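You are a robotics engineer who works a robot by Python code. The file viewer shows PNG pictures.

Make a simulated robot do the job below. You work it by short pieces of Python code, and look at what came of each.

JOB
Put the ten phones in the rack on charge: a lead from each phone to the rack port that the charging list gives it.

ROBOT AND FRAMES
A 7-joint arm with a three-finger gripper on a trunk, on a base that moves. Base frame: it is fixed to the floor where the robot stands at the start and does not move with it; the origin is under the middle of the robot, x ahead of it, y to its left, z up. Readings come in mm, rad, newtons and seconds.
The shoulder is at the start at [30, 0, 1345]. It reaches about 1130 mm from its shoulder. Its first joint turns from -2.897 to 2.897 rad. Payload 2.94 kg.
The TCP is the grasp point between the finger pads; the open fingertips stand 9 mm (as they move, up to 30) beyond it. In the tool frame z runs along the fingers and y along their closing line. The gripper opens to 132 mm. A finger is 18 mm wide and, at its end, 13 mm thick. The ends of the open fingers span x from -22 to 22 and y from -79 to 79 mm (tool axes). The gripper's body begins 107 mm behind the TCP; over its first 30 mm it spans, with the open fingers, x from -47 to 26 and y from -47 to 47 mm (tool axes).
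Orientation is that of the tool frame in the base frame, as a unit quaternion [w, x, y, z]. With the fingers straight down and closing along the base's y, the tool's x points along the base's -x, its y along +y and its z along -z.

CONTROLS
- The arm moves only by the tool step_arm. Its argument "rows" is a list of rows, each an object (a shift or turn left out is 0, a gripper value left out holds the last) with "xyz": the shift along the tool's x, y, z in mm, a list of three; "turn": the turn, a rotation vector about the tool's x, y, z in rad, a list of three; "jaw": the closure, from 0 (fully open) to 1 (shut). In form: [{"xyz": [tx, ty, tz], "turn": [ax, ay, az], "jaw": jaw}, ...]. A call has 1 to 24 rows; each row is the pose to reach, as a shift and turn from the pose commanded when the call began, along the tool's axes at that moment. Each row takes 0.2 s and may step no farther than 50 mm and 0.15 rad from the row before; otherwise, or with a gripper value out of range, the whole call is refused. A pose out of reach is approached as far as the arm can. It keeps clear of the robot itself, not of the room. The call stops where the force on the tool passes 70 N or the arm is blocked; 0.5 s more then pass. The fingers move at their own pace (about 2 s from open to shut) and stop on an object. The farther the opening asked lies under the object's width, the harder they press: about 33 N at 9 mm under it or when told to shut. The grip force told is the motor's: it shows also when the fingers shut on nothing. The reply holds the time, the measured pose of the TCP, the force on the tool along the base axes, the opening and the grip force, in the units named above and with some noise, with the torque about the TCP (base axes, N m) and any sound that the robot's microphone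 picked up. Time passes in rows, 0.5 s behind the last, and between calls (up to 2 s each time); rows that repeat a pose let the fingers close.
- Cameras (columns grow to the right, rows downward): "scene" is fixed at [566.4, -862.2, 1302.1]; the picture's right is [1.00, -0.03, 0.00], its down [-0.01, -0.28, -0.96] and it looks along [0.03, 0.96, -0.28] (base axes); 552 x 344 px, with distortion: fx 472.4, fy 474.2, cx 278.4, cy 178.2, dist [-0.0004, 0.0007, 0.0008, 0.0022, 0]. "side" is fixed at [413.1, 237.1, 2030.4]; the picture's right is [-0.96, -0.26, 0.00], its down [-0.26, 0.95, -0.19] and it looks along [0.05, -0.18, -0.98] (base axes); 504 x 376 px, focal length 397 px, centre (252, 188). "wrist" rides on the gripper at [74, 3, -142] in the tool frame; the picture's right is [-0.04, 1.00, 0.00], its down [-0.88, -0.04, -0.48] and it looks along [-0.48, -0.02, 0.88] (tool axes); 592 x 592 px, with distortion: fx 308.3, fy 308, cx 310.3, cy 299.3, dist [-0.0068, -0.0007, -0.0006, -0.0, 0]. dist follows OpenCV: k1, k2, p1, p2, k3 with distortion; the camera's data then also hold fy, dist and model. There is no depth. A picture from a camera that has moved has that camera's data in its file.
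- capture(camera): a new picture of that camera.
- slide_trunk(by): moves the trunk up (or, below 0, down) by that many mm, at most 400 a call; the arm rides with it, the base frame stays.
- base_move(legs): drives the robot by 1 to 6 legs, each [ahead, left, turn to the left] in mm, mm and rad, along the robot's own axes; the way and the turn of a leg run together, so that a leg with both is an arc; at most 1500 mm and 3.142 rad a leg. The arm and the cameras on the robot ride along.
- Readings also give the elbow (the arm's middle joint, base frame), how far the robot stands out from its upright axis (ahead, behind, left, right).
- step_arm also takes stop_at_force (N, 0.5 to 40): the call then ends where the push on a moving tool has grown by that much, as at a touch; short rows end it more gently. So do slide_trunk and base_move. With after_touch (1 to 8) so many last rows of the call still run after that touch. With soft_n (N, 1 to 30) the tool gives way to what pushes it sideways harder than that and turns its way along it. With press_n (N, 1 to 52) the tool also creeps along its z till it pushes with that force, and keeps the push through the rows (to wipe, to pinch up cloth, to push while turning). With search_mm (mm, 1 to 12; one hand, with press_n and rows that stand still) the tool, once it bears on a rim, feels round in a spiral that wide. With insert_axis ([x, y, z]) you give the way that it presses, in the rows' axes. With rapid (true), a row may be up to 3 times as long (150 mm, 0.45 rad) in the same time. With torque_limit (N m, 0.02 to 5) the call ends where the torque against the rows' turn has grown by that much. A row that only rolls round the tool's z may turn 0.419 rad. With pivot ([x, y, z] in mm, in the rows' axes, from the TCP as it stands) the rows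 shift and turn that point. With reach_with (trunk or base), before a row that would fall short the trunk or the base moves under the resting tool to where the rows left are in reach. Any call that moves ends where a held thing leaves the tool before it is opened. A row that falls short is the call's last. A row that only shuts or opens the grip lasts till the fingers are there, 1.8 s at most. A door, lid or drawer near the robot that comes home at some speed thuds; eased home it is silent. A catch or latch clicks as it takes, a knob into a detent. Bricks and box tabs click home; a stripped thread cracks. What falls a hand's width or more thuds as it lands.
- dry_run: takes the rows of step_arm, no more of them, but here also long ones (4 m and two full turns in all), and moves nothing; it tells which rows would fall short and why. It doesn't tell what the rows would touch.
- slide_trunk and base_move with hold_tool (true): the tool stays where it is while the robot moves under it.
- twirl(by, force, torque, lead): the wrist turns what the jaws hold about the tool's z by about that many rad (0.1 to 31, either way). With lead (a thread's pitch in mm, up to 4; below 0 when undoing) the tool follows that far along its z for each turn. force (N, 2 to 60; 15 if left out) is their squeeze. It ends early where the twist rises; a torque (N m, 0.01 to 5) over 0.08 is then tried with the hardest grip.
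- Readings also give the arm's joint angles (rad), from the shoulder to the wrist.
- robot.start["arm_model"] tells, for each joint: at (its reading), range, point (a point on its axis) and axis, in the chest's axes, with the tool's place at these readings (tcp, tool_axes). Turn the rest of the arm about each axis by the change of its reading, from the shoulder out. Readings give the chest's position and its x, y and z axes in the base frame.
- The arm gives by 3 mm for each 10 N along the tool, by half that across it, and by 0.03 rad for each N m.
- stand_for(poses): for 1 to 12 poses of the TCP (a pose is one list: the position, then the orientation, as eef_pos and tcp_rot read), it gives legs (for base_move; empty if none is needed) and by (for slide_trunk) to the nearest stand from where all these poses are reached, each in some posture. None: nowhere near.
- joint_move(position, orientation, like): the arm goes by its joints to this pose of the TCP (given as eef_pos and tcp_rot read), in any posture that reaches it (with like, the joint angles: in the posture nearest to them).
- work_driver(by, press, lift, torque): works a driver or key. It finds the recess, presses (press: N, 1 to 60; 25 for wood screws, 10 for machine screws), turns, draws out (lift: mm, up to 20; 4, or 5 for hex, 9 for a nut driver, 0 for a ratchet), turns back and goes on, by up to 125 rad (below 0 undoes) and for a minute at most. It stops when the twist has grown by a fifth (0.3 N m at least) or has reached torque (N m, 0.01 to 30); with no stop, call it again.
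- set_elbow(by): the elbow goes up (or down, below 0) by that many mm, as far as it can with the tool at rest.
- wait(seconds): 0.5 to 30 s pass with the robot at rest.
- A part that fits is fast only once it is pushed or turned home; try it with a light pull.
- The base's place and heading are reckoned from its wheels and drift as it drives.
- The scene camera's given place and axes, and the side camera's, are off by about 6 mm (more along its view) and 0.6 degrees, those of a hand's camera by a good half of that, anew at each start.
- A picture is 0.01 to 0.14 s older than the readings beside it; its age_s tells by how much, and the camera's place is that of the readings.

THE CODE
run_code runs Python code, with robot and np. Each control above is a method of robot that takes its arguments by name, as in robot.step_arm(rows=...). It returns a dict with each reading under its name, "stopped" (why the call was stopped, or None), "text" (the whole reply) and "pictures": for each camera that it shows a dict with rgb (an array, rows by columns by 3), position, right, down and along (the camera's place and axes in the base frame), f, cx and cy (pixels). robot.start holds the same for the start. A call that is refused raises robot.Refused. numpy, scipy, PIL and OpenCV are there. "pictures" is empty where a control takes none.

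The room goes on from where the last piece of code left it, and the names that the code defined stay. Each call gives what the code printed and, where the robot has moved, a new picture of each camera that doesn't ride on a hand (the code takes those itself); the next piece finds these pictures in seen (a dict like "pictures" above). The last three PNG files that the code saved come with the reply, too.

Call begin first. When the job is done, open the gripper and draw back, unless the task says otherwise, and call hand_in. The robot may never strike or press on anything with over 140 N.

Request:
begin()

```text
The code runs in /workdir/runs/start0.
time: 0.0
eef_pos: [436.7, -309.3, 1173.1]
tcp_rot: [-0.001, -0.001, 1.0, 0.002]
contact_force: [0.7, 0.5, -0.6]
wrist_torque: [0.02, 0.01, 0.02]
gripper_width: 131.9
gripper_force: 0.1
joint angles: [0.654, 0.134, 0.504, 1.763, 0.002, 0.737, -0.654]
elbow: [185.7, -122.1, 1721.0]
trunk travel left (down, up): [-408.0, 132.0]
robot x, y, heading: [0.8, -0.6, 0.003]
stands out: [503.0, 270.0, 271.0, 397.0]
chest position: [4.4, -1.3, 1343.8]
chest axes: [[1.0, 0.0, -0.0034], [0.0, 1.0, 0.0013], [0.0034, -0.0013, 1.0]]
at 0 s; pictures: scene, side
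```

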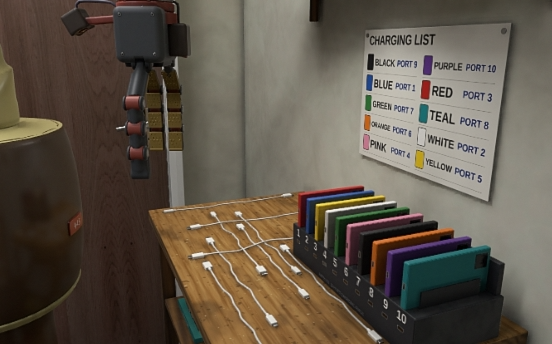

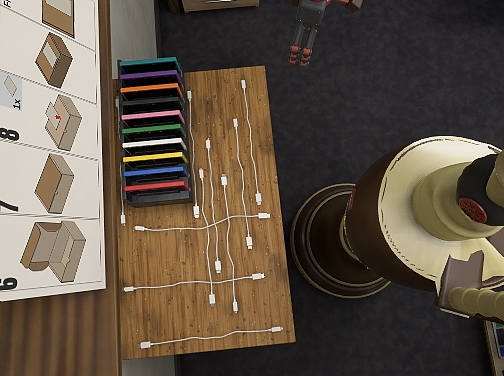

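```python
import cv2, json
from PIL import Image
print(robot.start.keys())
for k,v in robot.start.items():
    if k not in('pictures','text'): print(k,v)
def save(rgb,name,s=1,crop=None):
    if crop: rgb=rgb[crop[1]:crop[3],crop[0]:crop[2]]
    Image.fromarray(cv2.resize(rgb,None,fx=s,fy=s,interpolation=cv2.INTER_CUBIC)).save(name)
P=robot.start['pictures']
for k in P: print(k,{a:b for a,b in P[k].items() if a!='rgb'})
save(P['scene']['rgb'],'a.png',3)
save(P['side']['rgb'],'b.png',4,(100,40,320,376))
r=robot.capture(camera='wrist')
print(r['text'])
print({a:b for a,b in r['pictures']['wrist'].items() if a!='rgb'})
save(r['pictures']['wrist']['rgb'],'c.png',1.5)
```

```text
dict_keys(['stopped', 'text', 'time', 'eef_pos', 'tcp_rot', 'contact_force', 'wrist_torque', 'gripper_width', 'gripper_force', 'joint angles', 'elbow', 'trunk travel left (down, up)', 'robot x, y, heading', 'stands out', 'chest position', 'chest axes', 'pictures', 'arm_model'])
stopped None
time 0.0
eef_pos [436.7, -309.3, 1173.1]
tcp_rot [-0.001, -0.001, 1.0, 0.002]
contact_force [0.7, 0.5, -0.6]
wrist_torque [0.02, 0.01, 0.02]
gripper_width 131.9
gripper_force 0.1
joint angles [0.654, 0.134, 0.504, 1.763, 0.002, 0.737, -0.654]
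elbow [185.7, -122.1, 1721.0]
trunk travel left (down, up) [-408.0, 132.0]
robot x, y, heading [0.8, -0.6, 0.003]
stands out [503.0, 270.0, 271.0, 397.0]
chest position [4.4, -1.3, 1343.8]
chest axes [[1.0, 0.0, -0.0034], [0.0, 1.0, 0.0013], [0.0034, -0.0013, 1.0]]
arm_model {'at': [0.6538, 0.13456, 0.5051, 1.76348, 0.00175, 0.73653, -0.65502], 'range': [[-2.86234, 2.86234], [-1.46608, 2.05949], [-0.45379, 1.65806], [0.03491, 2.56563], [-2.86234, 2.86234], [-2.00713, 2.00713], [-3.00197, 3.00197]], 'point': [[26.0, 1.5, -176.8], [25.4, 1.7, 1.2], [48.4, -16.2, 222.8], [180.3, -117.5, 378.0], [275.5, -190.3, 308.8], [426.2, -305.5, 101.9], [426.6, -305.7, 31.9]], 'axis': [[0.0034, -0.0013, -1.0], [0.6082, 0.7938, 0.0011], [0.6082, 0.7938, 0.0011], [0.6082, 0.7938, 0.0011], [0.537, -0.4104, -0.737], [0.6092, 0.793, 0.0022], [0.0058, -0.0017, -1.0]], 'slides': [False, False, False, False, False, False, False], 'tcp': [427.8, -306.0, -166.1], 'tool_axes': [[-1.0, 0.0, -0.0058], [0.0, 1.0, -0.0017], [0.0058, -0.0017, -1.0]]}
scene {'position': array([ 566.4, -862.2, 1302.1]), 'right': array([ 0.9996, -0.0269,  0.    ]), 'down': array([-0.0074, -0.275 , -0.9614]), 'along': array([ 0.0258,  0.9611, -0.2751]), 'f': 472.4, 'cx': 278.4, 'cy': 178.2, 'fy': 474.2, 'dist': array([-0.0004,  0.0007,  0.0008,  0.0022,  0.    ]), 'model': 'radial', 'age_s': 0.04}
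wrist {'position': array([ 362.1, -307.2, 1315.4]), 'right': array([0.0429, 0.9991, 0.0016]), 'down': array([ 0.88  , -0.0386,  0.4733]), 'along': array([ 0.4729, -0.0189, -0.8808]), 'f': 308.3, 'cx': 310.3, 'cy': 299.3, 'fy': 308.0, 'dist': array([-0.0068, -0.0007, -0.0006, -0.    ,  0.    ]), 'model': 'radial', 'age_s': 0.047}
side {'position': array([ 413.1,  237.1, 2030.4]), 'right': array([-0.9643, -0.2647,  0.    ]), 'down': array([-0.2599,  0.9466, -0.1907]), 'along': array([ 0.0505, -0.1839, -0.9817]), 'f': 397.3, 'cx': 252.0, 'cy': 188.0, 'age_s': 0.034}
taken
{'position': array([ 362.1, -307.2, 1315.4]), 'right': array([0.0429, 0.9991, 0.0016]), 'down': array([ 0.88  , -0.0386,  0.4733]), 'along': array([ 0.4729, -0.0189, -0.8808]), 'f': 308.3, 'cx': 310.3, 'cy': 299.3, 'fy': 308.0, 'dist': array([-0.0068, -0.0007, -0.0006, -0.    ,  0.    ]), 'model': 'radial', 'age_s': 0.047}
at 0 s; pictures: a.png, b.png, c.png
```

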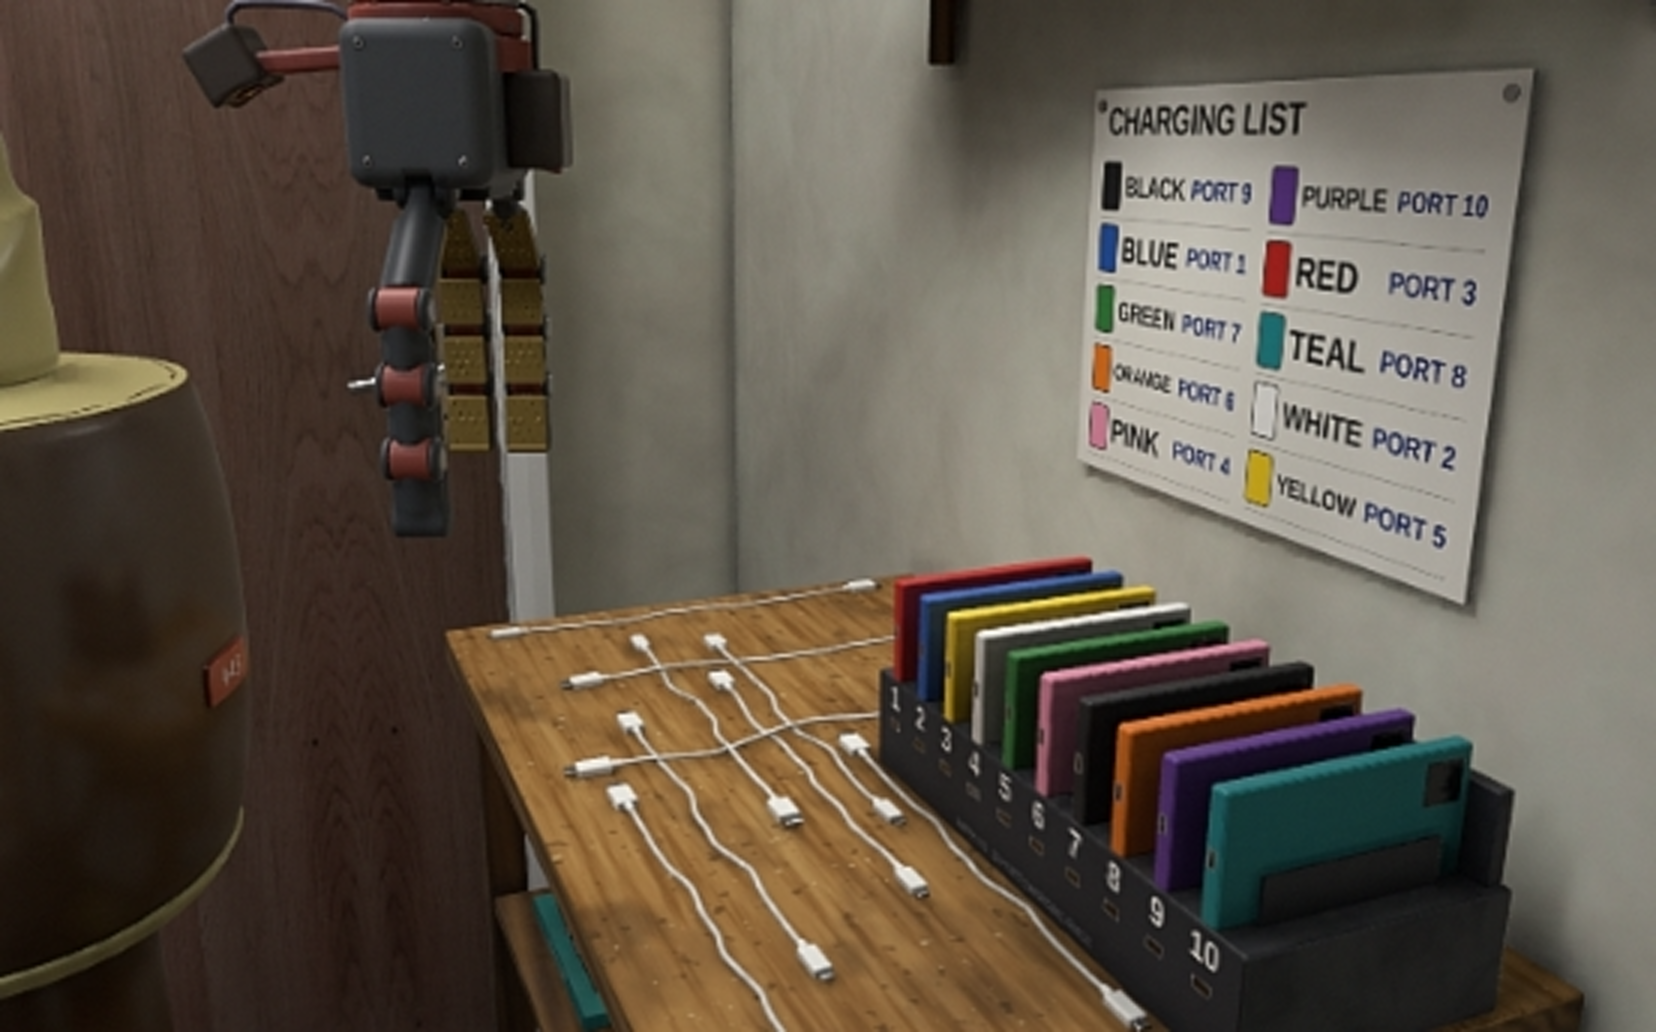

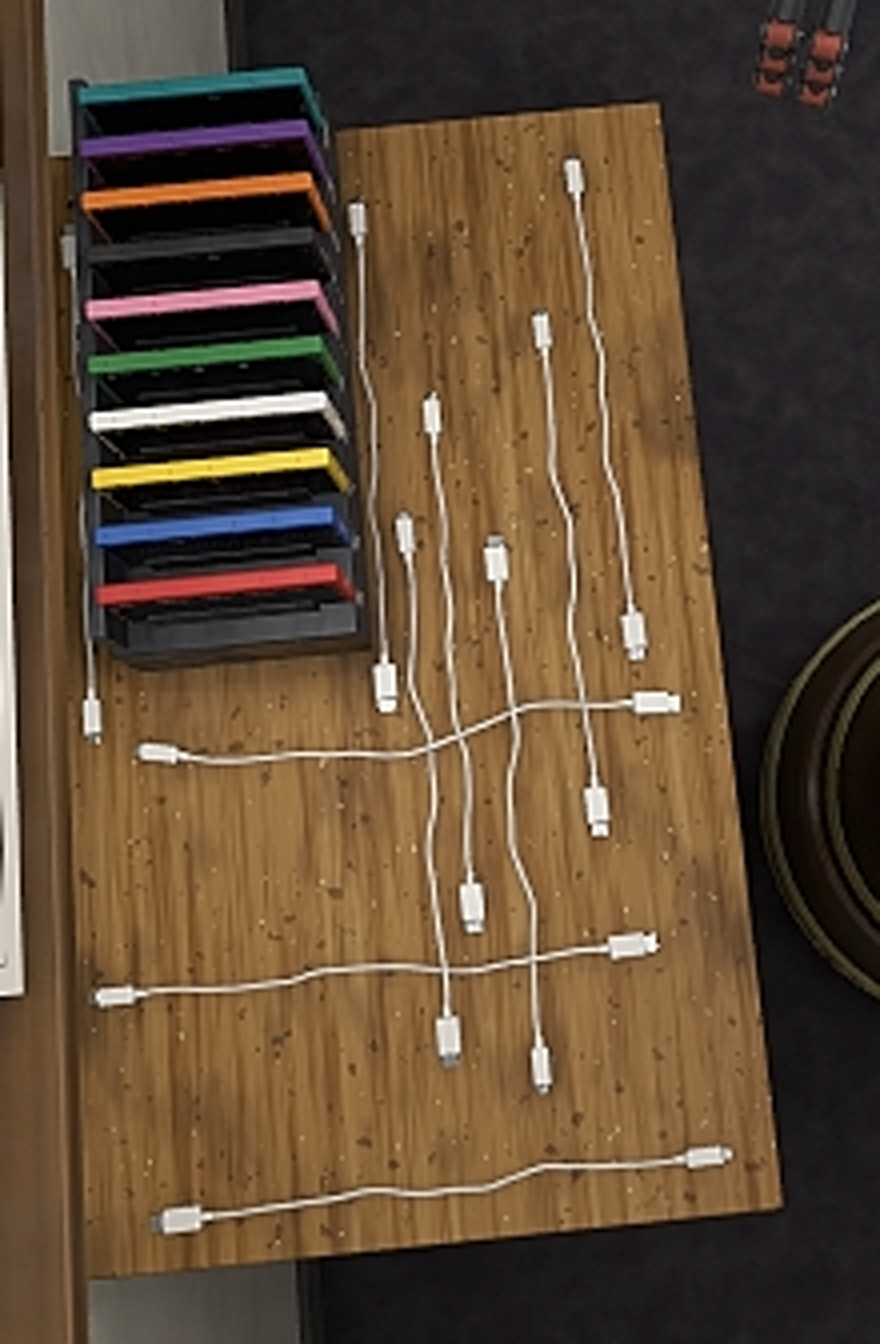

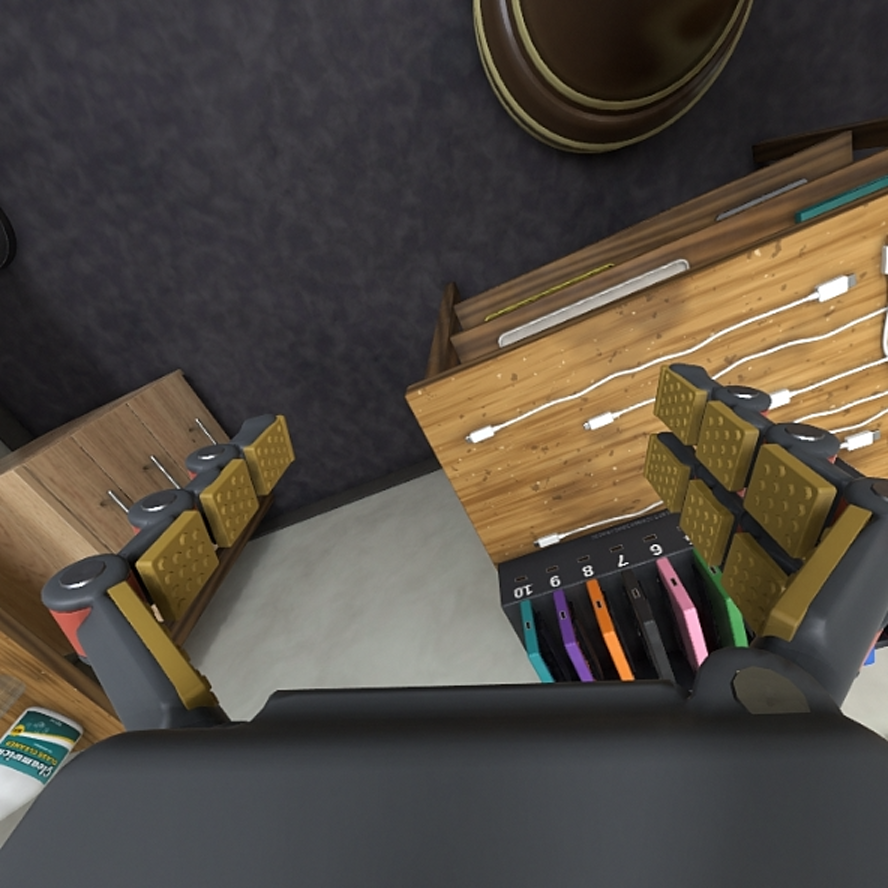

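```python
from scipy.spatial.transform import Rotation as Rot
from scipy.optimize import least_squares
np.set_printoptions(precision=2,suppress=True,linewidth=150)
def q2R(q): return Rot.from_quat([q[1],q[2],q[3],q[0]]).as_matrix()
def R2q(R):
    q=Rot.from_matrix(R).as_quat(); return [float(q[3]),float(q[0]),float(q[1]),float(q[2])]
def Kd(c):
    K=np.array([[c['f'],0,c['cx']],[0,c.get('fy',c['f']),c['cy']],[0,0,1.]]); return K,np.array(c.get('dist',np.zeros(5)),float)
def camR(c): return np.array([c['right'],c['down'],c['along']]).T
def ray(c,uv):
    K,d=Kd(c); n=cv2.undistortPoints(np.array([[uv]],float),K,d)[0,0]
    v=camR(c)@np.array([n[0],n[1],1]); return np.array(c['position'],float),v/np.linalg.norm(v)
def proj(c,X):
    X=np.atleast_2d(np.array(X,float)); K,d=Kd(c)
    Y=(X-c['position'])@camR(c)
    return cv2.projectPoints(Y,np.zeros(3),np.zeros(3),K,d)[0][:,0]
def tri(obs):
    A=np.zeros((3,3));b=np.zeros(3)
    for c,uv in obs:
        o,v=ray(c,uv);M=np.eye(3)-np.outer(v,v);A+=M;b+=M@o
    X=np.linalg.solve(A,b)
    return X,[float(np.round(np.linalg.norm(proj(c,X)[0]-uv),1)) for c,uv in obs]
def onz(c,uv,z):
    o,v=ray(c,uv);return o+v*(z-o[2])/v[2]
sc,sd=P['scene'],P['side'];w0=r['pictures']['wrist']
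S=lambda u,v:((u+.5)/3-.5,(v+.5)/3-.5)
D=lambda u,v:((u+.5)/4-.5+100,(v+.5)/4-.5+40)
Wp=lambda u,v:((u+.5)/1.5-.5,(v+.5)/1.5-.5)
print('corner far',tri([(sc,S(447,632)),(sd,D(783,1207))]))
print('corner near',tri([(w0,Wp(405,393)),(sd,D(660,102))]))
print('plug',tri([(sc,S(622,797)),(sd,D(635,630)),(w0,Wp(833,289))]))
print('plug',tri([(sc,S(815,958)),(sd,D(542,330)),(w0,Wp(600,421))]))
print('teal top',tri([(sc,S(1220,786)),(sd,D(305,76))]))
print('red top',tri([(sc,S(902,579)),(sd,D(338,572))]))
print('teal top back',tri([(sc,S(1465,738)),(sd,D(80,96))]))
print('port10',tri([(sc,S(1201,987)),(w0,Wp(520,579))]))
print('port6',tri([(sc,S(1037,846)),(w0,Wp(649,537))]))
print('teal port',tri([(sc,S(1212,860)),(w0,Wp(529,625))]))
print('pink port',tri([(sc,S(1042,737)),(w0,Wp(674,582))]))
```

```text
corner far (array([235.95, 407.58, 847.13]), [1.2, 1.2])
corner near (array([ 539.58, -379.16,  856.16]), [0.9, 0.4])
plug (array([446.37,  38.53, 858.45]), [2.4, 0.5, 2.7])
plug (array([ 576.44, -169.58,  861.26]), [2.0, 0.8, 1.0])
teal top (array([ 766.86, -254.31, 1004.94]), [2.0, 1.1])
red top (array([ 640.15,   78.07, 1001.85]), [1.3, 1.0])
teal top back (array([ 912.21, -197.35, 1003.65]), [3.5, 2.0])
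port10 (array([ 762.23, -259.14,  900.59]), [1.2, 1.1])
port6 (array([ 705.86, -113.27,  899.31]), [1.1, 1.2])
teal port (array([ 763.42, -256.5 ,  968.04]), [1.2, 1.2])
pink port (array([ 706.42, -112.52,  968.68]), [1.5, 1.8])
at 0 s; pictures: none, as the robot has not moved
```

```python
TH=np.radians(21.1)
def Rz(a): return Rot.from_rotvec([0,0,a]).as_matrix()
def Ry(a): return Rot.from_rotvec([0,a,0]).as_matrix()
def Rx(a): return Rot.from_rotvec([a,0,0]).as_matrix()
TB=Rz(TH)   # table axes in base
def T2B(p): return TB@np.array(p,float)
def B2T(p): return np.array(p,float)@TB
DOWN=np.diag([-1.,1,-1])
rad=np.radians
last={k:v for k,v in robot.start.items()}
def upd(r):
    global last
    if 'eef_pos' in r: last=r
    return r
def pose():  # table frame
    return B2T(last['eef_pos']),TB.T@q2R(last['tcp_rot'])
def st(r=None):
    r=r or last
    p=B2T(r['eef_pos']);R=TB.T@q2R(r['tcp_rot'])
    print('t',r['time'],'p',p,'z',R[:,2],'x',R[:,0],'F',B2T(r['contact_force']),'w',r['gripper_width'],'gf',r['gripper_force'],'stop',r['stopped'],'q',np.array(r['joint angles']))
def mkrows(p0,R0,wps,step=40,astep=0.13):
    rows=[];pa,Ra=p0,R0
    for w in wps:
        pb,Rb=np.array(w[0],float),w[1]
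        rv=Rot.from_matrix(Ra.T@Rb).as_rotvec()
        n=max(1,int(np.ceil(max(np.linalg.norm(pb-pa)/step,np.linalg.norm(rv)/astep))))
        for i in range(1,n+1):
            rows.append((pa+(pb-pa)*i/n,Ra@Rot.from_rotvec(rv*i/n).as_matrix()))
        pa,Ra=pb,Rb
    return rows
def rel(p0,R0,p,R,jaw=None):
    d={'xyz':[float(x) for x in R0.T@(p-p0)],'turn':[float(x) for x in Rot.from_matrix(R0.T@R).as_rotvec()]}
    if jaw is not None: d['jaw']=float(jaw)
    return d
def dry(p,R):
    p0,R0=pose()
    r=robot.dry_run(rows=[rel(p0,R0,np.array(p,float),R)]);return r['text']
r=robot.dry_run(rows=[rel(*pose(),np.array([470,-340,1120.]),DOWN)]);print(r)
p0,R0=pose();print(p0,R0)
rows=[rel(p0,R0,p,R) for p,R in mkrows(p0,R0,[([470,-340,1120.],DOWN)])]
r=upd(robot.step_arm(rows=rows));print(r['text']);print(r.keys(),r['pictures'].keys());st()
c=robot.capture(camera='wrist');print(c.keys())
save(c['pictures']['wrist']['rgb'],'c.png',2)
```

```text
{'stopped': None, 'text': 'every row is in reach', 'every row is in reach': '', 'pictures': {}}
[ 296.07 -445.77 1173.1 ] [[-0.93  0.36 -0.  ]
 [ 0.36  0.93  0.  ]
 [ 0.    0.   -1.  ]]
time: 2.5
eef_pos: [557.6, -147.8, 1119.6]
tcp_rot: [-0.001, -0.183, 0.983, -0.001]
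contact_force: [0.1, -0.5, -0.4]
wrist_torque: [0.0, -0.01, 0.0]
gripper_width: 131.9
gripper_force: 0.0
joint angles: [0.274, 0.274, 0.529, 1.656, 0.0, 0.681, -0.642]
elbow: [269.8, -67.5, 1686.6]
joints allow a turn about the tool's z of: [3.491, -2.269]
trunk travel left (down, up): [-408.0, 132.0]
robot x, y, heading: [0.8, -0.6, 0.003]
stands out: [620.0, 270.0, 273.0, 270.0]
chest position: [6.4, -0.1, 1343.6]
chest axes: [[1.0, 0.0001, -0.0046], [-0.0001, 1.0, 0.0002], [0.0046, -0.0002, 1.0]]
dict_keys(['stopped', 'text', 'time', 'eef_pos', 'tcp_rot', 'contact_force', 'wrist_torque', 'gripper_width', 'gripper_force', 'joint angles', 'elbow', "joints allow a turn about the tool's z of", 'trunk travel left (down, up)', 'robot x, y, heading', 'stands out', 'chest position', 'chest axes', 'pictures']) dict_keys([])
t 2.5 p [ 467.01 -338.62 1119.6 ] z [-0. -0. -1.] x [-1.  0.  0.] F [-0.09 -0.5  -0.4 ] w 131.9 gf 0.0 stop None q [ 0.27  0.27  0.53  1.66  0.    0.68 -0.64]
dict_keys(['stopped', 'text', 'taken', 'pictures'])
at 2 s; pictures: scene, side, c.png
```

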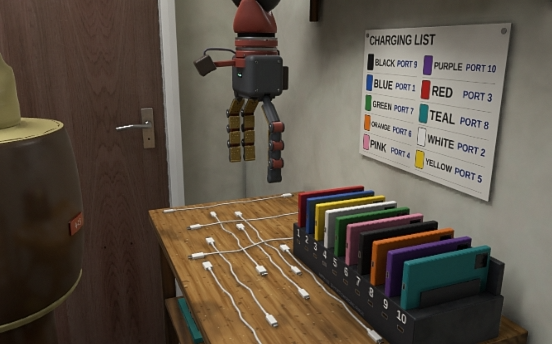

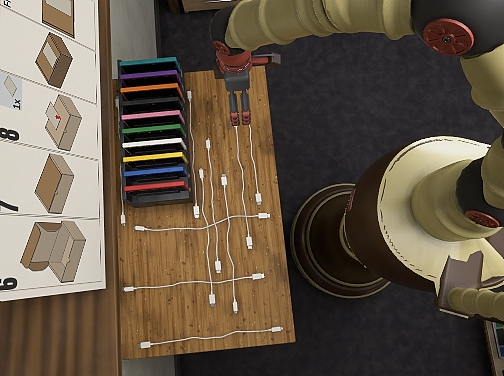

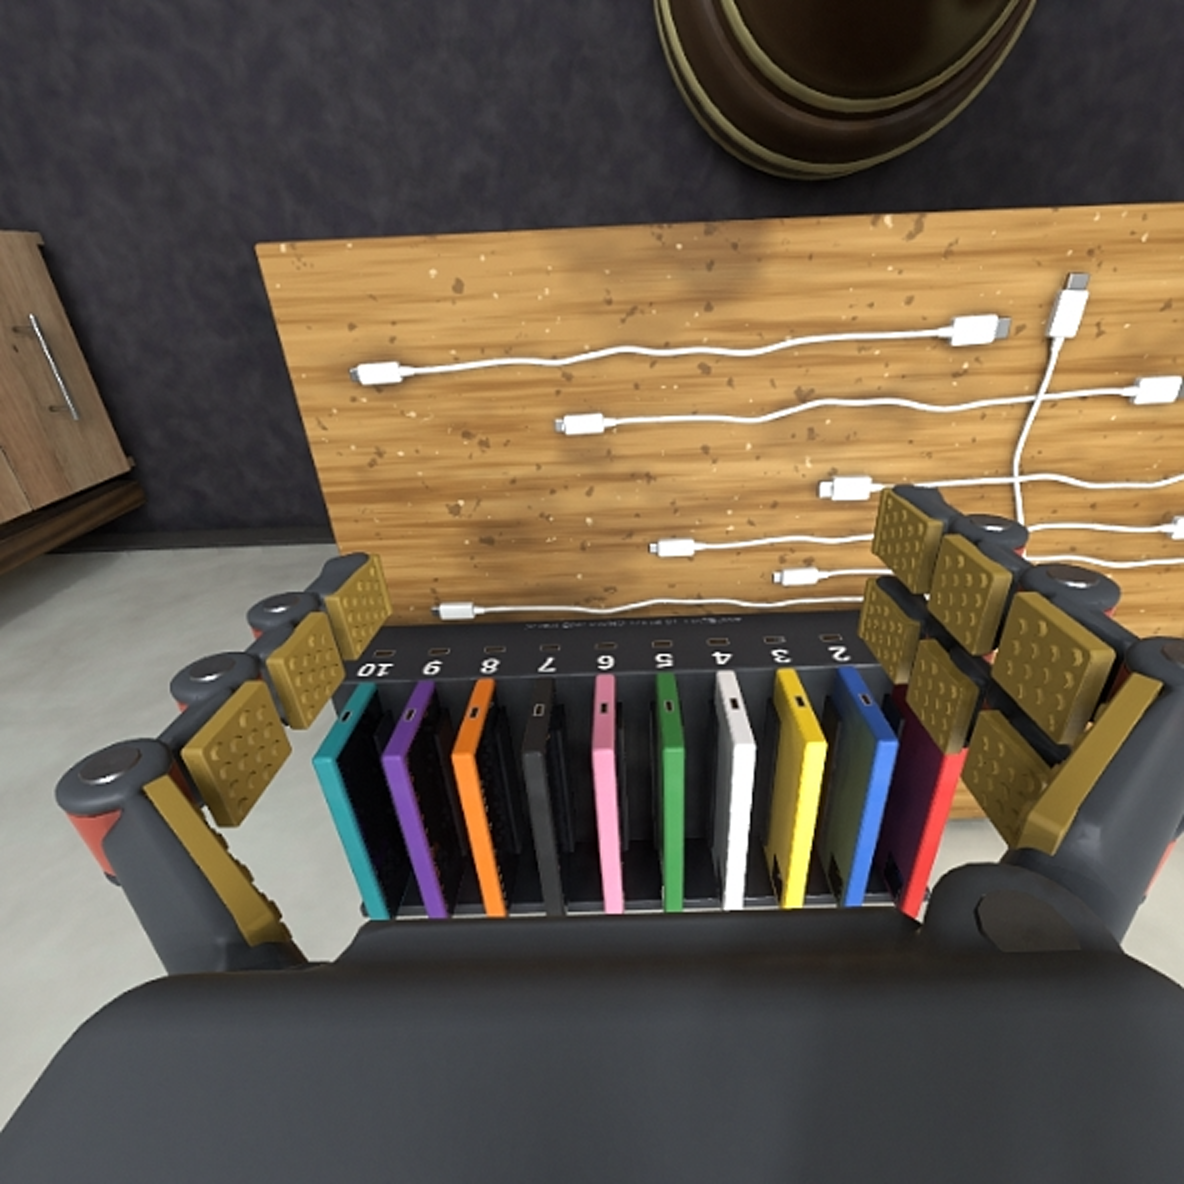

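```python
import pickle
def run(rows,jaw=None,**kw):
    r=None
    while rows:
        p0,R0=pose()
        ch,rows=rows[:24],rows[24:]
        r=upd(robot.step_arm(rows=[rel(p0,R0,p,R,jaw) for p,R in ch],**kw))
        if r['stopped']: print('STOPPED',r['stopped']);break
    return r
def path(wps,jaw=None,step=40,astep=0.13,**kw):
    p0,R0=pose()
    return run(mkrows(p0,R0,wps,step,astep),jaw,**kw)
def go(p,R,jaw=None,step=40,astep=0.13,**kw): return path([(p,R)],jaw,step,astep,**kw)
shots=[]
def snap(name=None,s=2,crop=None):
    c=robot.capture(camera='wrist')['pictures']['wrist']
    c=dict(c);c['tp'],c['tR']=pose();c['w']=last['gripper_width']
    shots.append(c)
    if name: save(c['rgb'],name,s,crop)
    return len(shots)-1
def toT(c):
    d=dict(c)
    for k in('position','right','down','along'): d[k]=B2T(c[k])
    return d
i=snap()
go([480,-50,1100],DOWN);st();snap('a.png')
go([560,130,1100],DOWN);st();snap('b.png')
print(dry([520,-340,1000],Ry(-rad(45))@DOWN))
```

```text
t 5.0 p [ 482.29  -47.62 1101.9 ] z [ 0.  0. -1.] x [-1.  0.  0.] F [ 0.24 -0.2  -0.6 ] w 131.9 gf 0.1 stop None q [-0.28  0.11  0.62  1.88 -0.    0.53 -0.08]
t 6.6 p [ 557.81  127.54 1097.4 ] z [-0. -0. -1.] x [-1.  0.  0.] F [-0.33 -0.3  -0.3 ] w 131.9 gf 0.0 stop None q [-0.63  0.29  0.56  1.65 -0.    0.64  0.26]
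every row is in reach
at 7 s; pictures: scene, side, a.png, b.png
```

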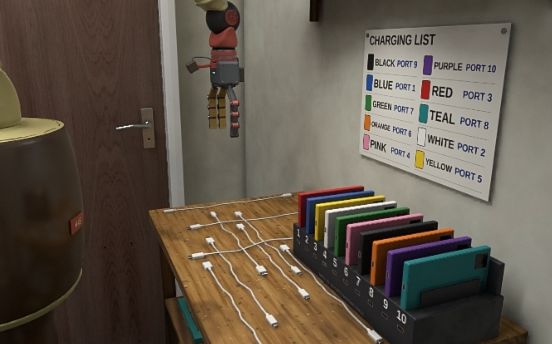

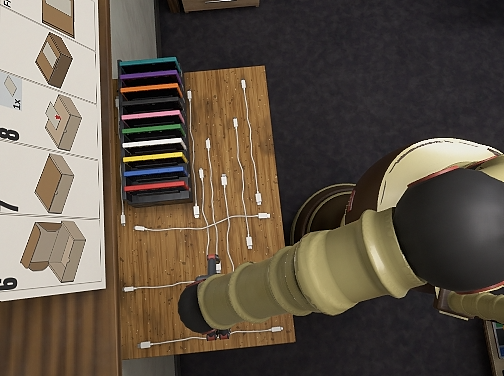

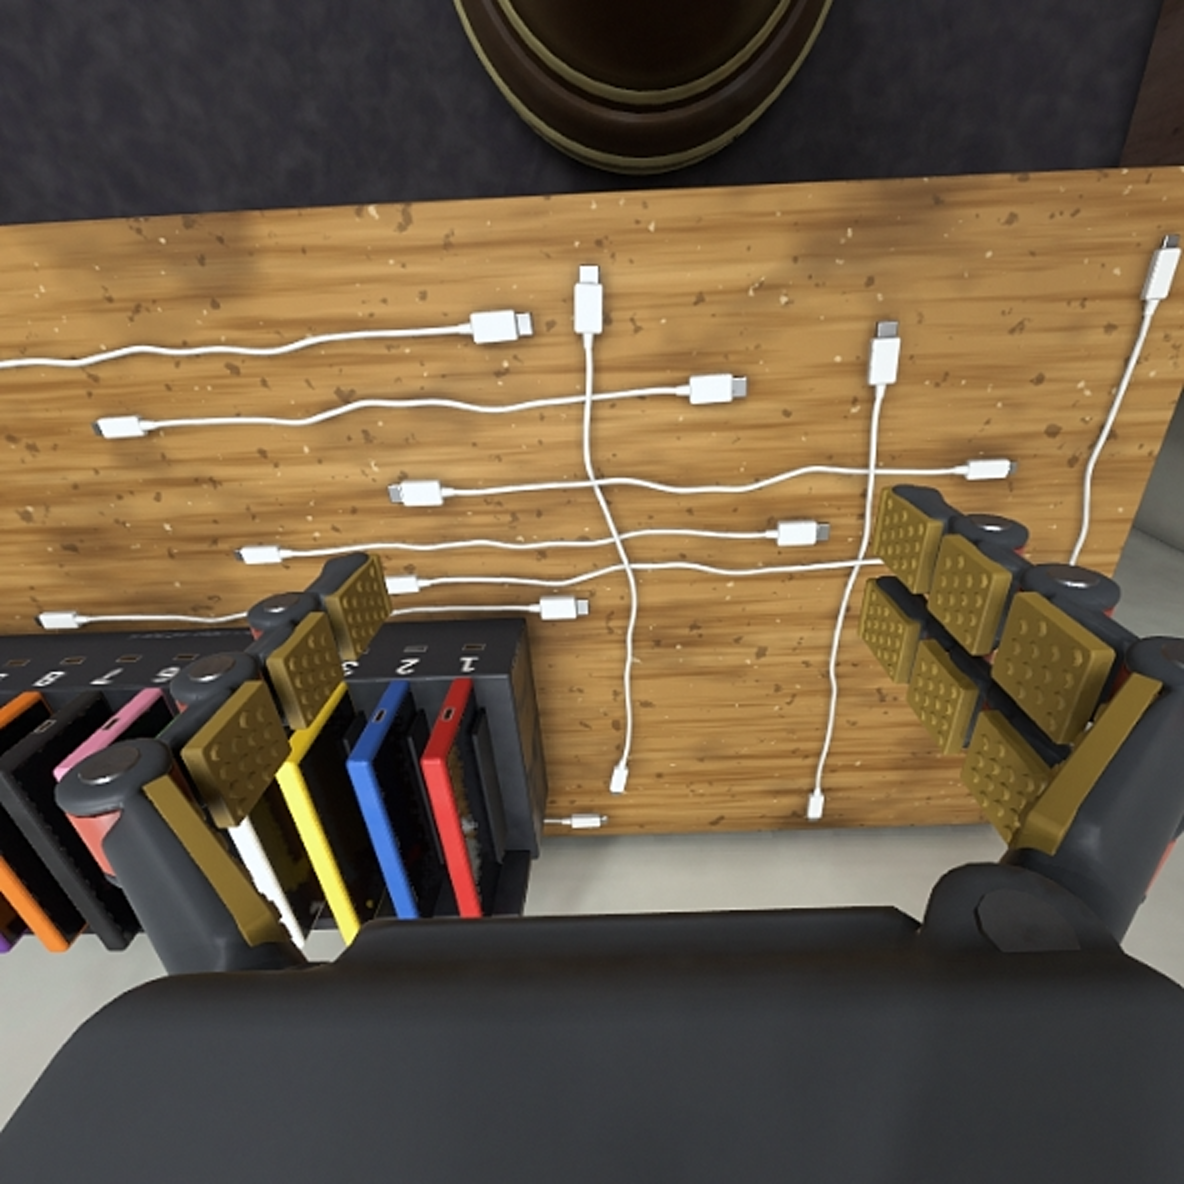

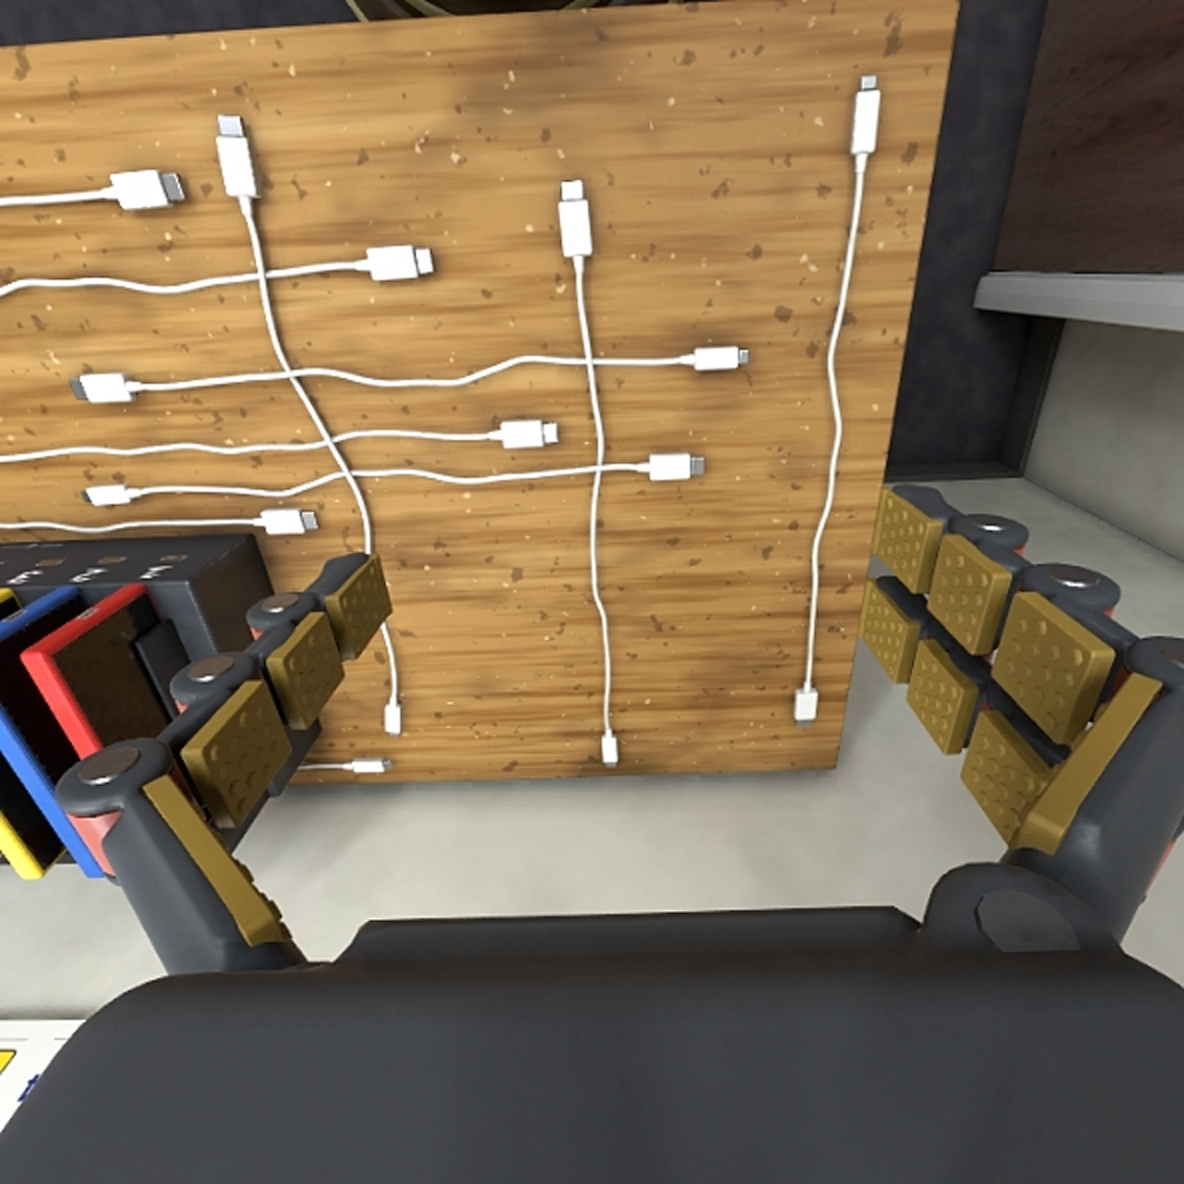

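```python
def lean(a): return Ry(-rad(a))@DOWN
go([480,-220,1080],lean(20));st();snap()
go([540,-230,970],lean(45));st();snap('a.png')
go([540,-340,970],lean(45));st();snap('b.png')
go([540,-450,970],lean(45));st();snap('c.png')
```

```text
t 9.0 p [ 482.79 -220.49 1081.9 ] z [ 0.34  0.   -0.94] x [-0.94 -0.   -0.34] F [0.68 0.38 0.4 ] w 131.9 gf 0.0 stop None q [ 0.16 -0.15  1.06  1.7   0.68  0.29 -1.16]
t 11.0 p [ 542.14 -228.92  968.4 ] z [ 0.71 -0.   -0.71] x [-0.71  0.   -0.71] F [ 0.55 -0.53  0.3 ] w 131.9 gf 0.0 stop None q [ 0.23 -0.13  1.64  1.26  2.2   0.51 -2.71]
t 12.7 p [ 539.58 -341.12  971.7 ] z [ 0.71  0.   -0.71] x [-0.71 -0.   -0.71] F [ 0.19 -0.61  0.  ] w 131.9 gf 0.1 stop None q [ 0.43  0.12  1.44  1.17  1.9   0.56 -2.58]
t 13.9 p [ 539.33 -449.81  970.3 ] z [ 0.71 -0.   -0.71] x [-0.71  0.   -0.71] F [-0.3   0.33  0.4 ] w 131.9 gf 0.1 stop None q [ 0.57  0.36  1.23  1.04  1.62  0.61 -2.4 ]
at 14 s; pictures: scene, side, a.png, b.png, c.png
```

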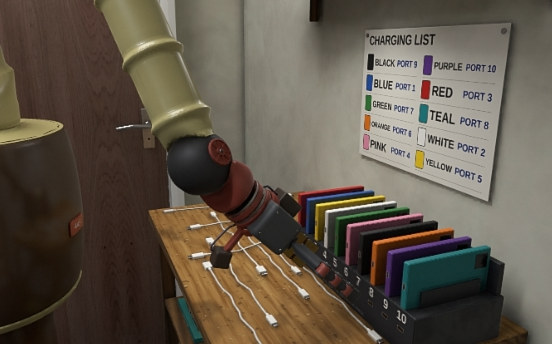

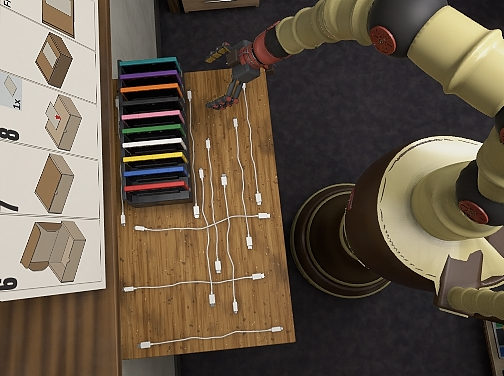

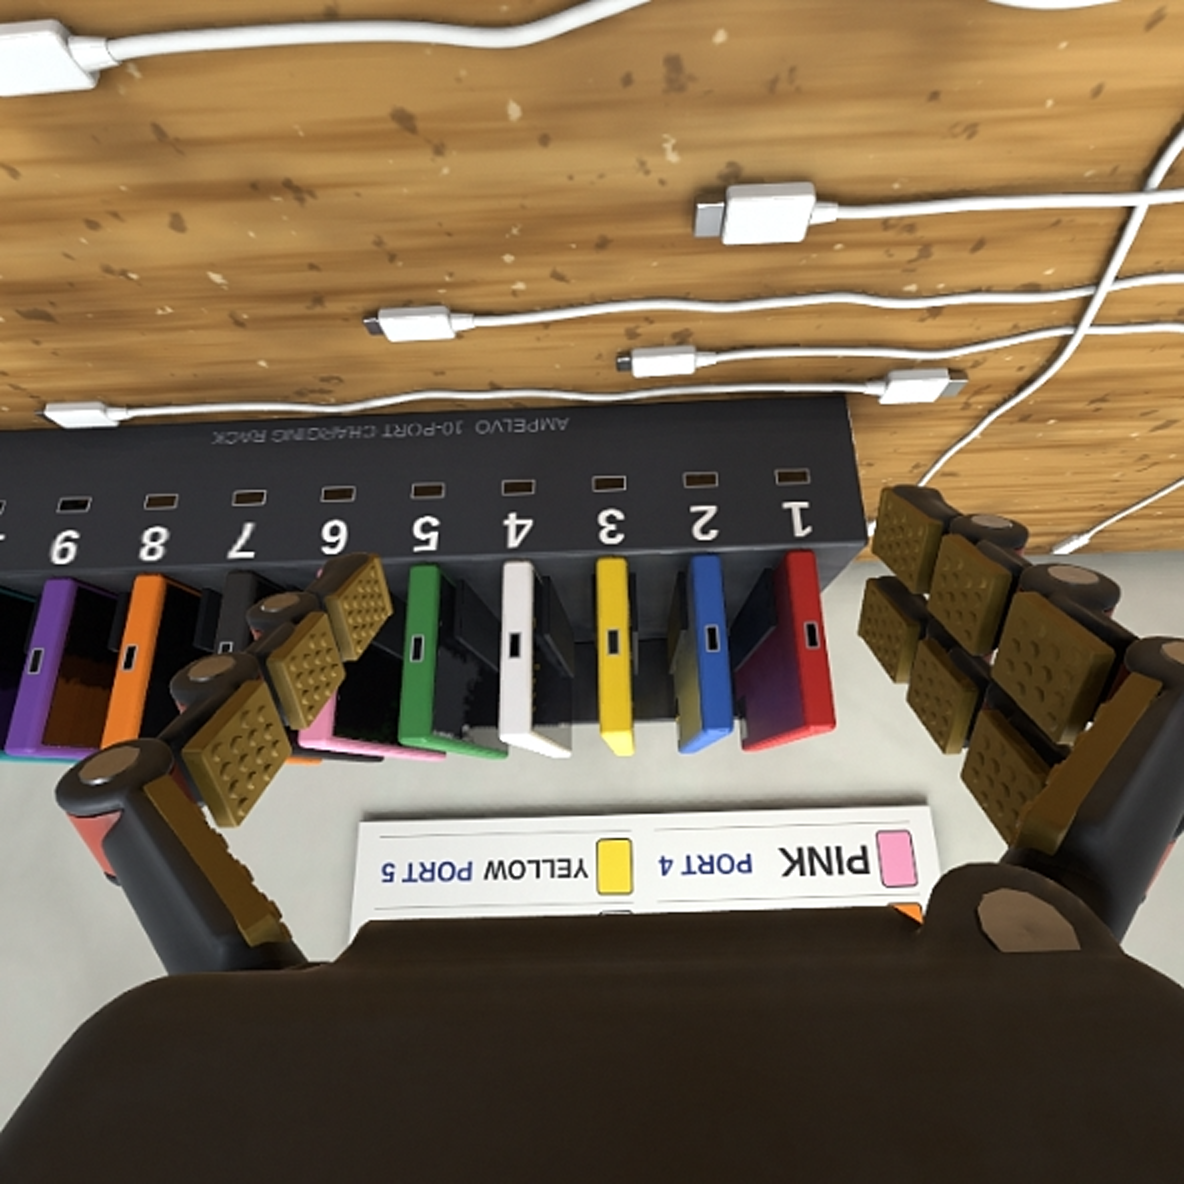

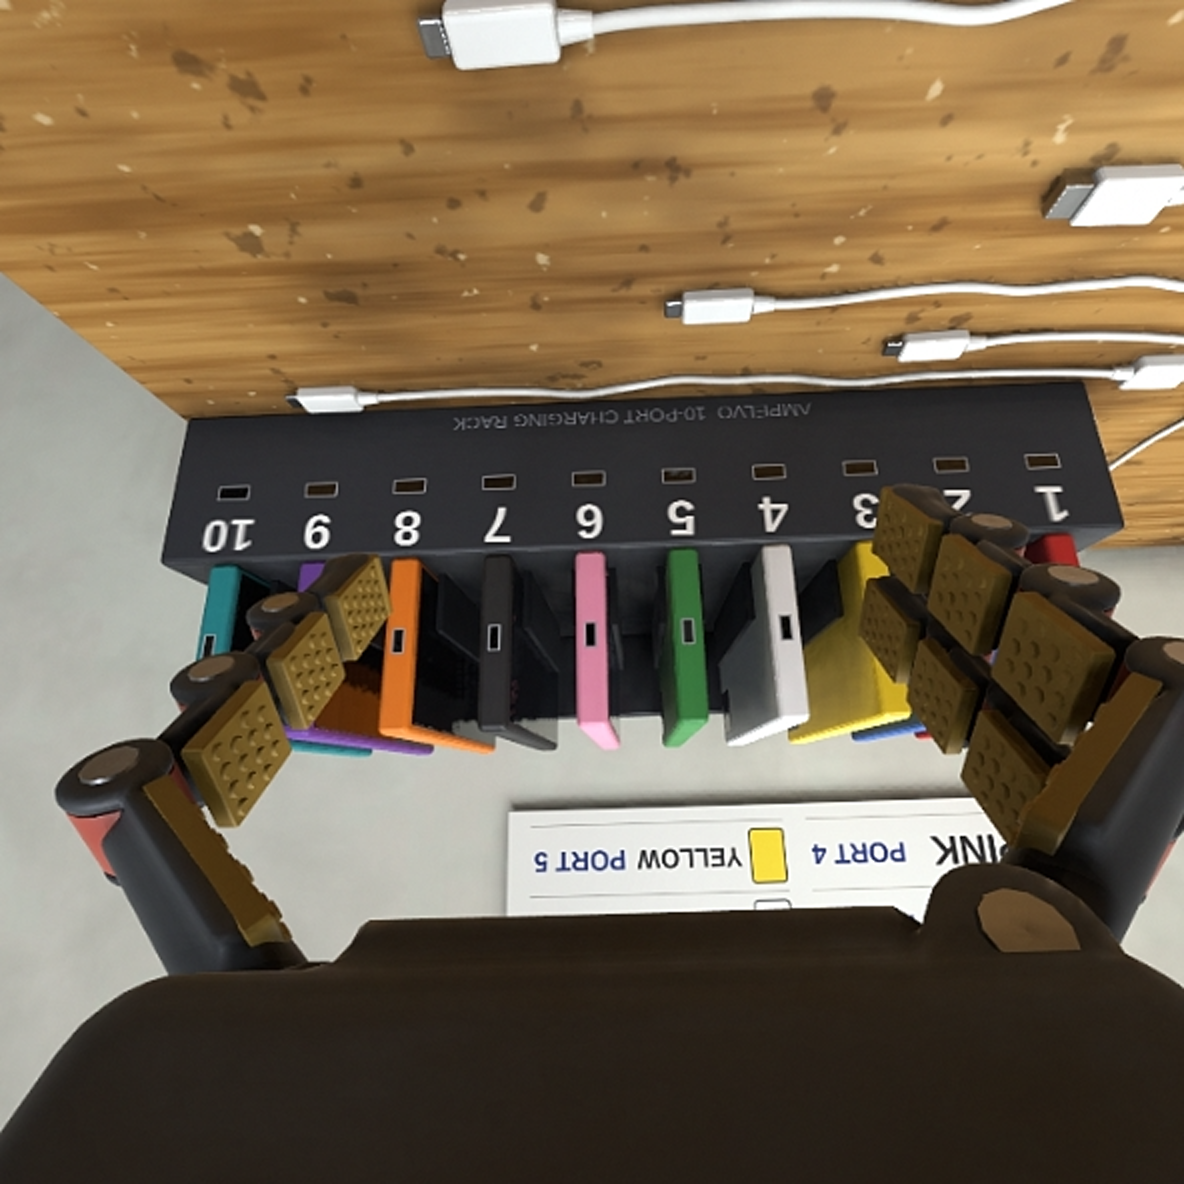

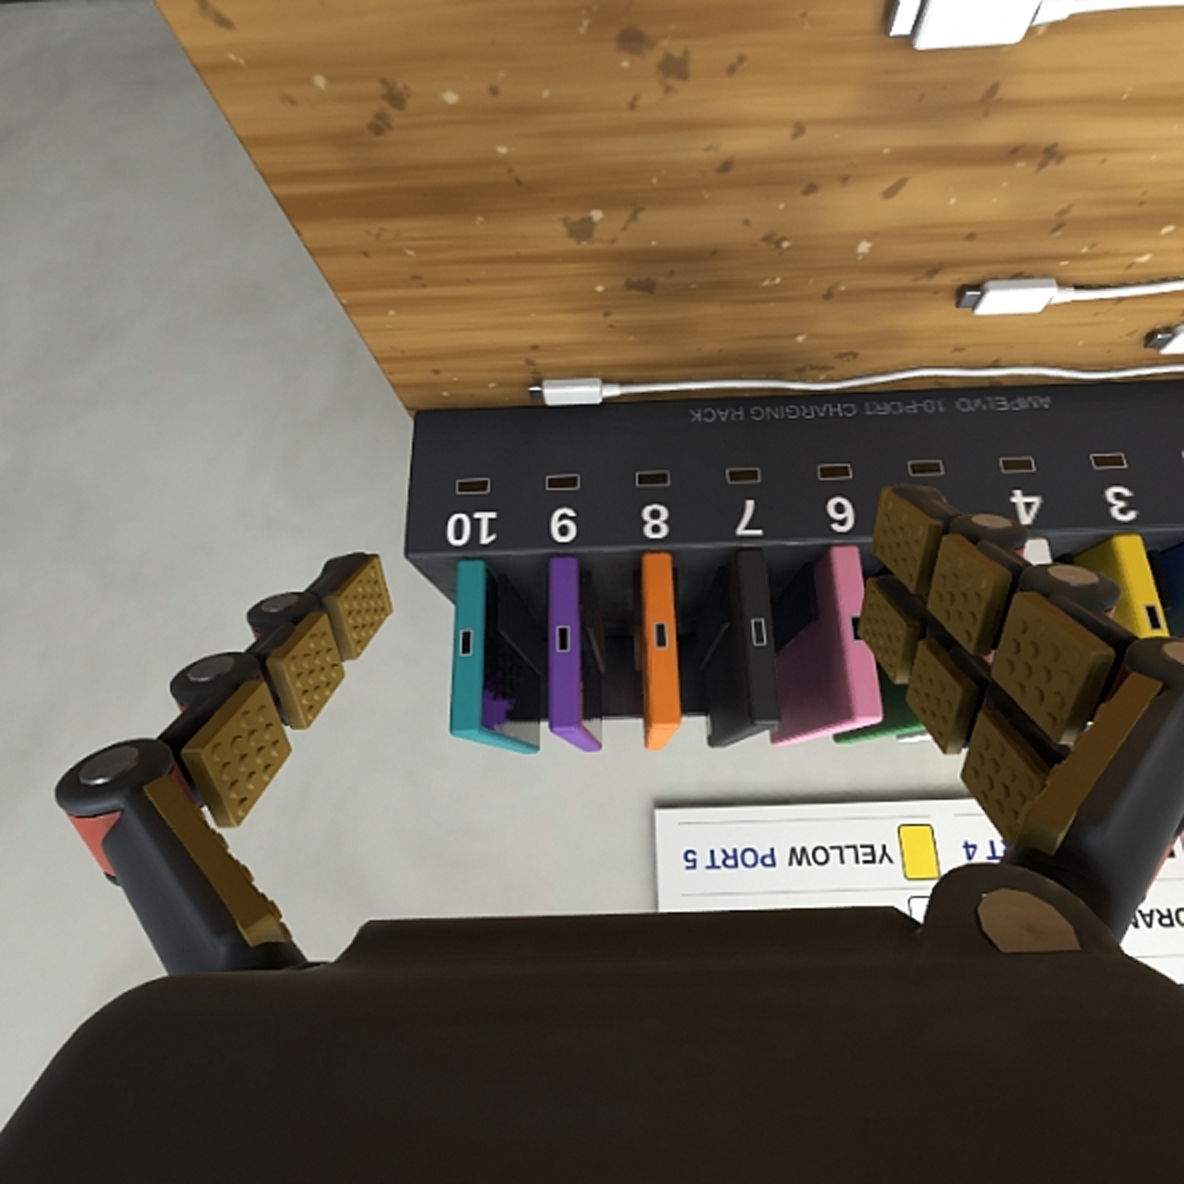

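```python
go([480,-450,1100],lean(10));st()
pT=B2T([560,-560,1170]);print(pT)
RT=TB.T@DOWN
print(dry(pT,RT))
go(pT,RT,jaw=0.9);st()
def jaw(j,n=1,**kw):
    return upd(robot.step_arm(rows=[{'jaw':float(j)}]*n,**kw))
jaw(0.9);st()
c1=robot.capture(camera='scene')['pictures']['scene'];c1['tp'],c1['tR']=pose()
save(c1['rgb'],'a.png',3,(140,0,460,344));snap('c.png')
go(pT,RT@Rz(rad(90)));st()
c2=robot.capture(camera='scene')['pictures']['scene'];c2['tp'],c2['tR']=pose()
save(c2['rgb'],'b.png',3,(140,0,460,344))
```

```text
t 15.4 p [ 478.55 -450.37 1099.  ] z [ 0.18 -0.   -0.98] x [-0.98  0.   -0.18] F [ 0.63 -0.03 -0.6 ] w 131.9 gf 0.0 stop None q [ 0.46  0.41  0.48  1.54  0.24  0.59 -1.02]
[ 320.86 -724.05 1170.  ]
every row is in reach
t 18.2 p [ 321.23 -724.2  1168.7 ] z [-0.    0.01 -1.  ] x [-0.93  0.36  0.  ] F [-0.91  0.14  0.1 ] w 12.7 gf 0.1 stop None q [ 0.81  0.81  0.21  0.99  0.    1.13 -0.82]
t 19.5 p [ 320.4  -723.02 1171.4 ] z [-0.    0.01 -1.  ] x [-0.93  0.36  0.  ] F [-0.29 -0.75 -0.3 ] w 12.7 gf 0.0 stop None q [ 0.81  0.8   0.21  1.    0.    1.13 -0.82]
t 22.4 p [ 320.88 -724.81 1169.2 ] z [-0.  0. -1.] x [0.36 0.93 0.  ] F [-0.32  0.01 -0.2 ] w 12.7 gf 0.0 stop None q [0.81 0.8  0.22 0.99 0.   1.13 0.76]
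at 22 s; pictures: scene, side, a.png, c.png, b.png
```

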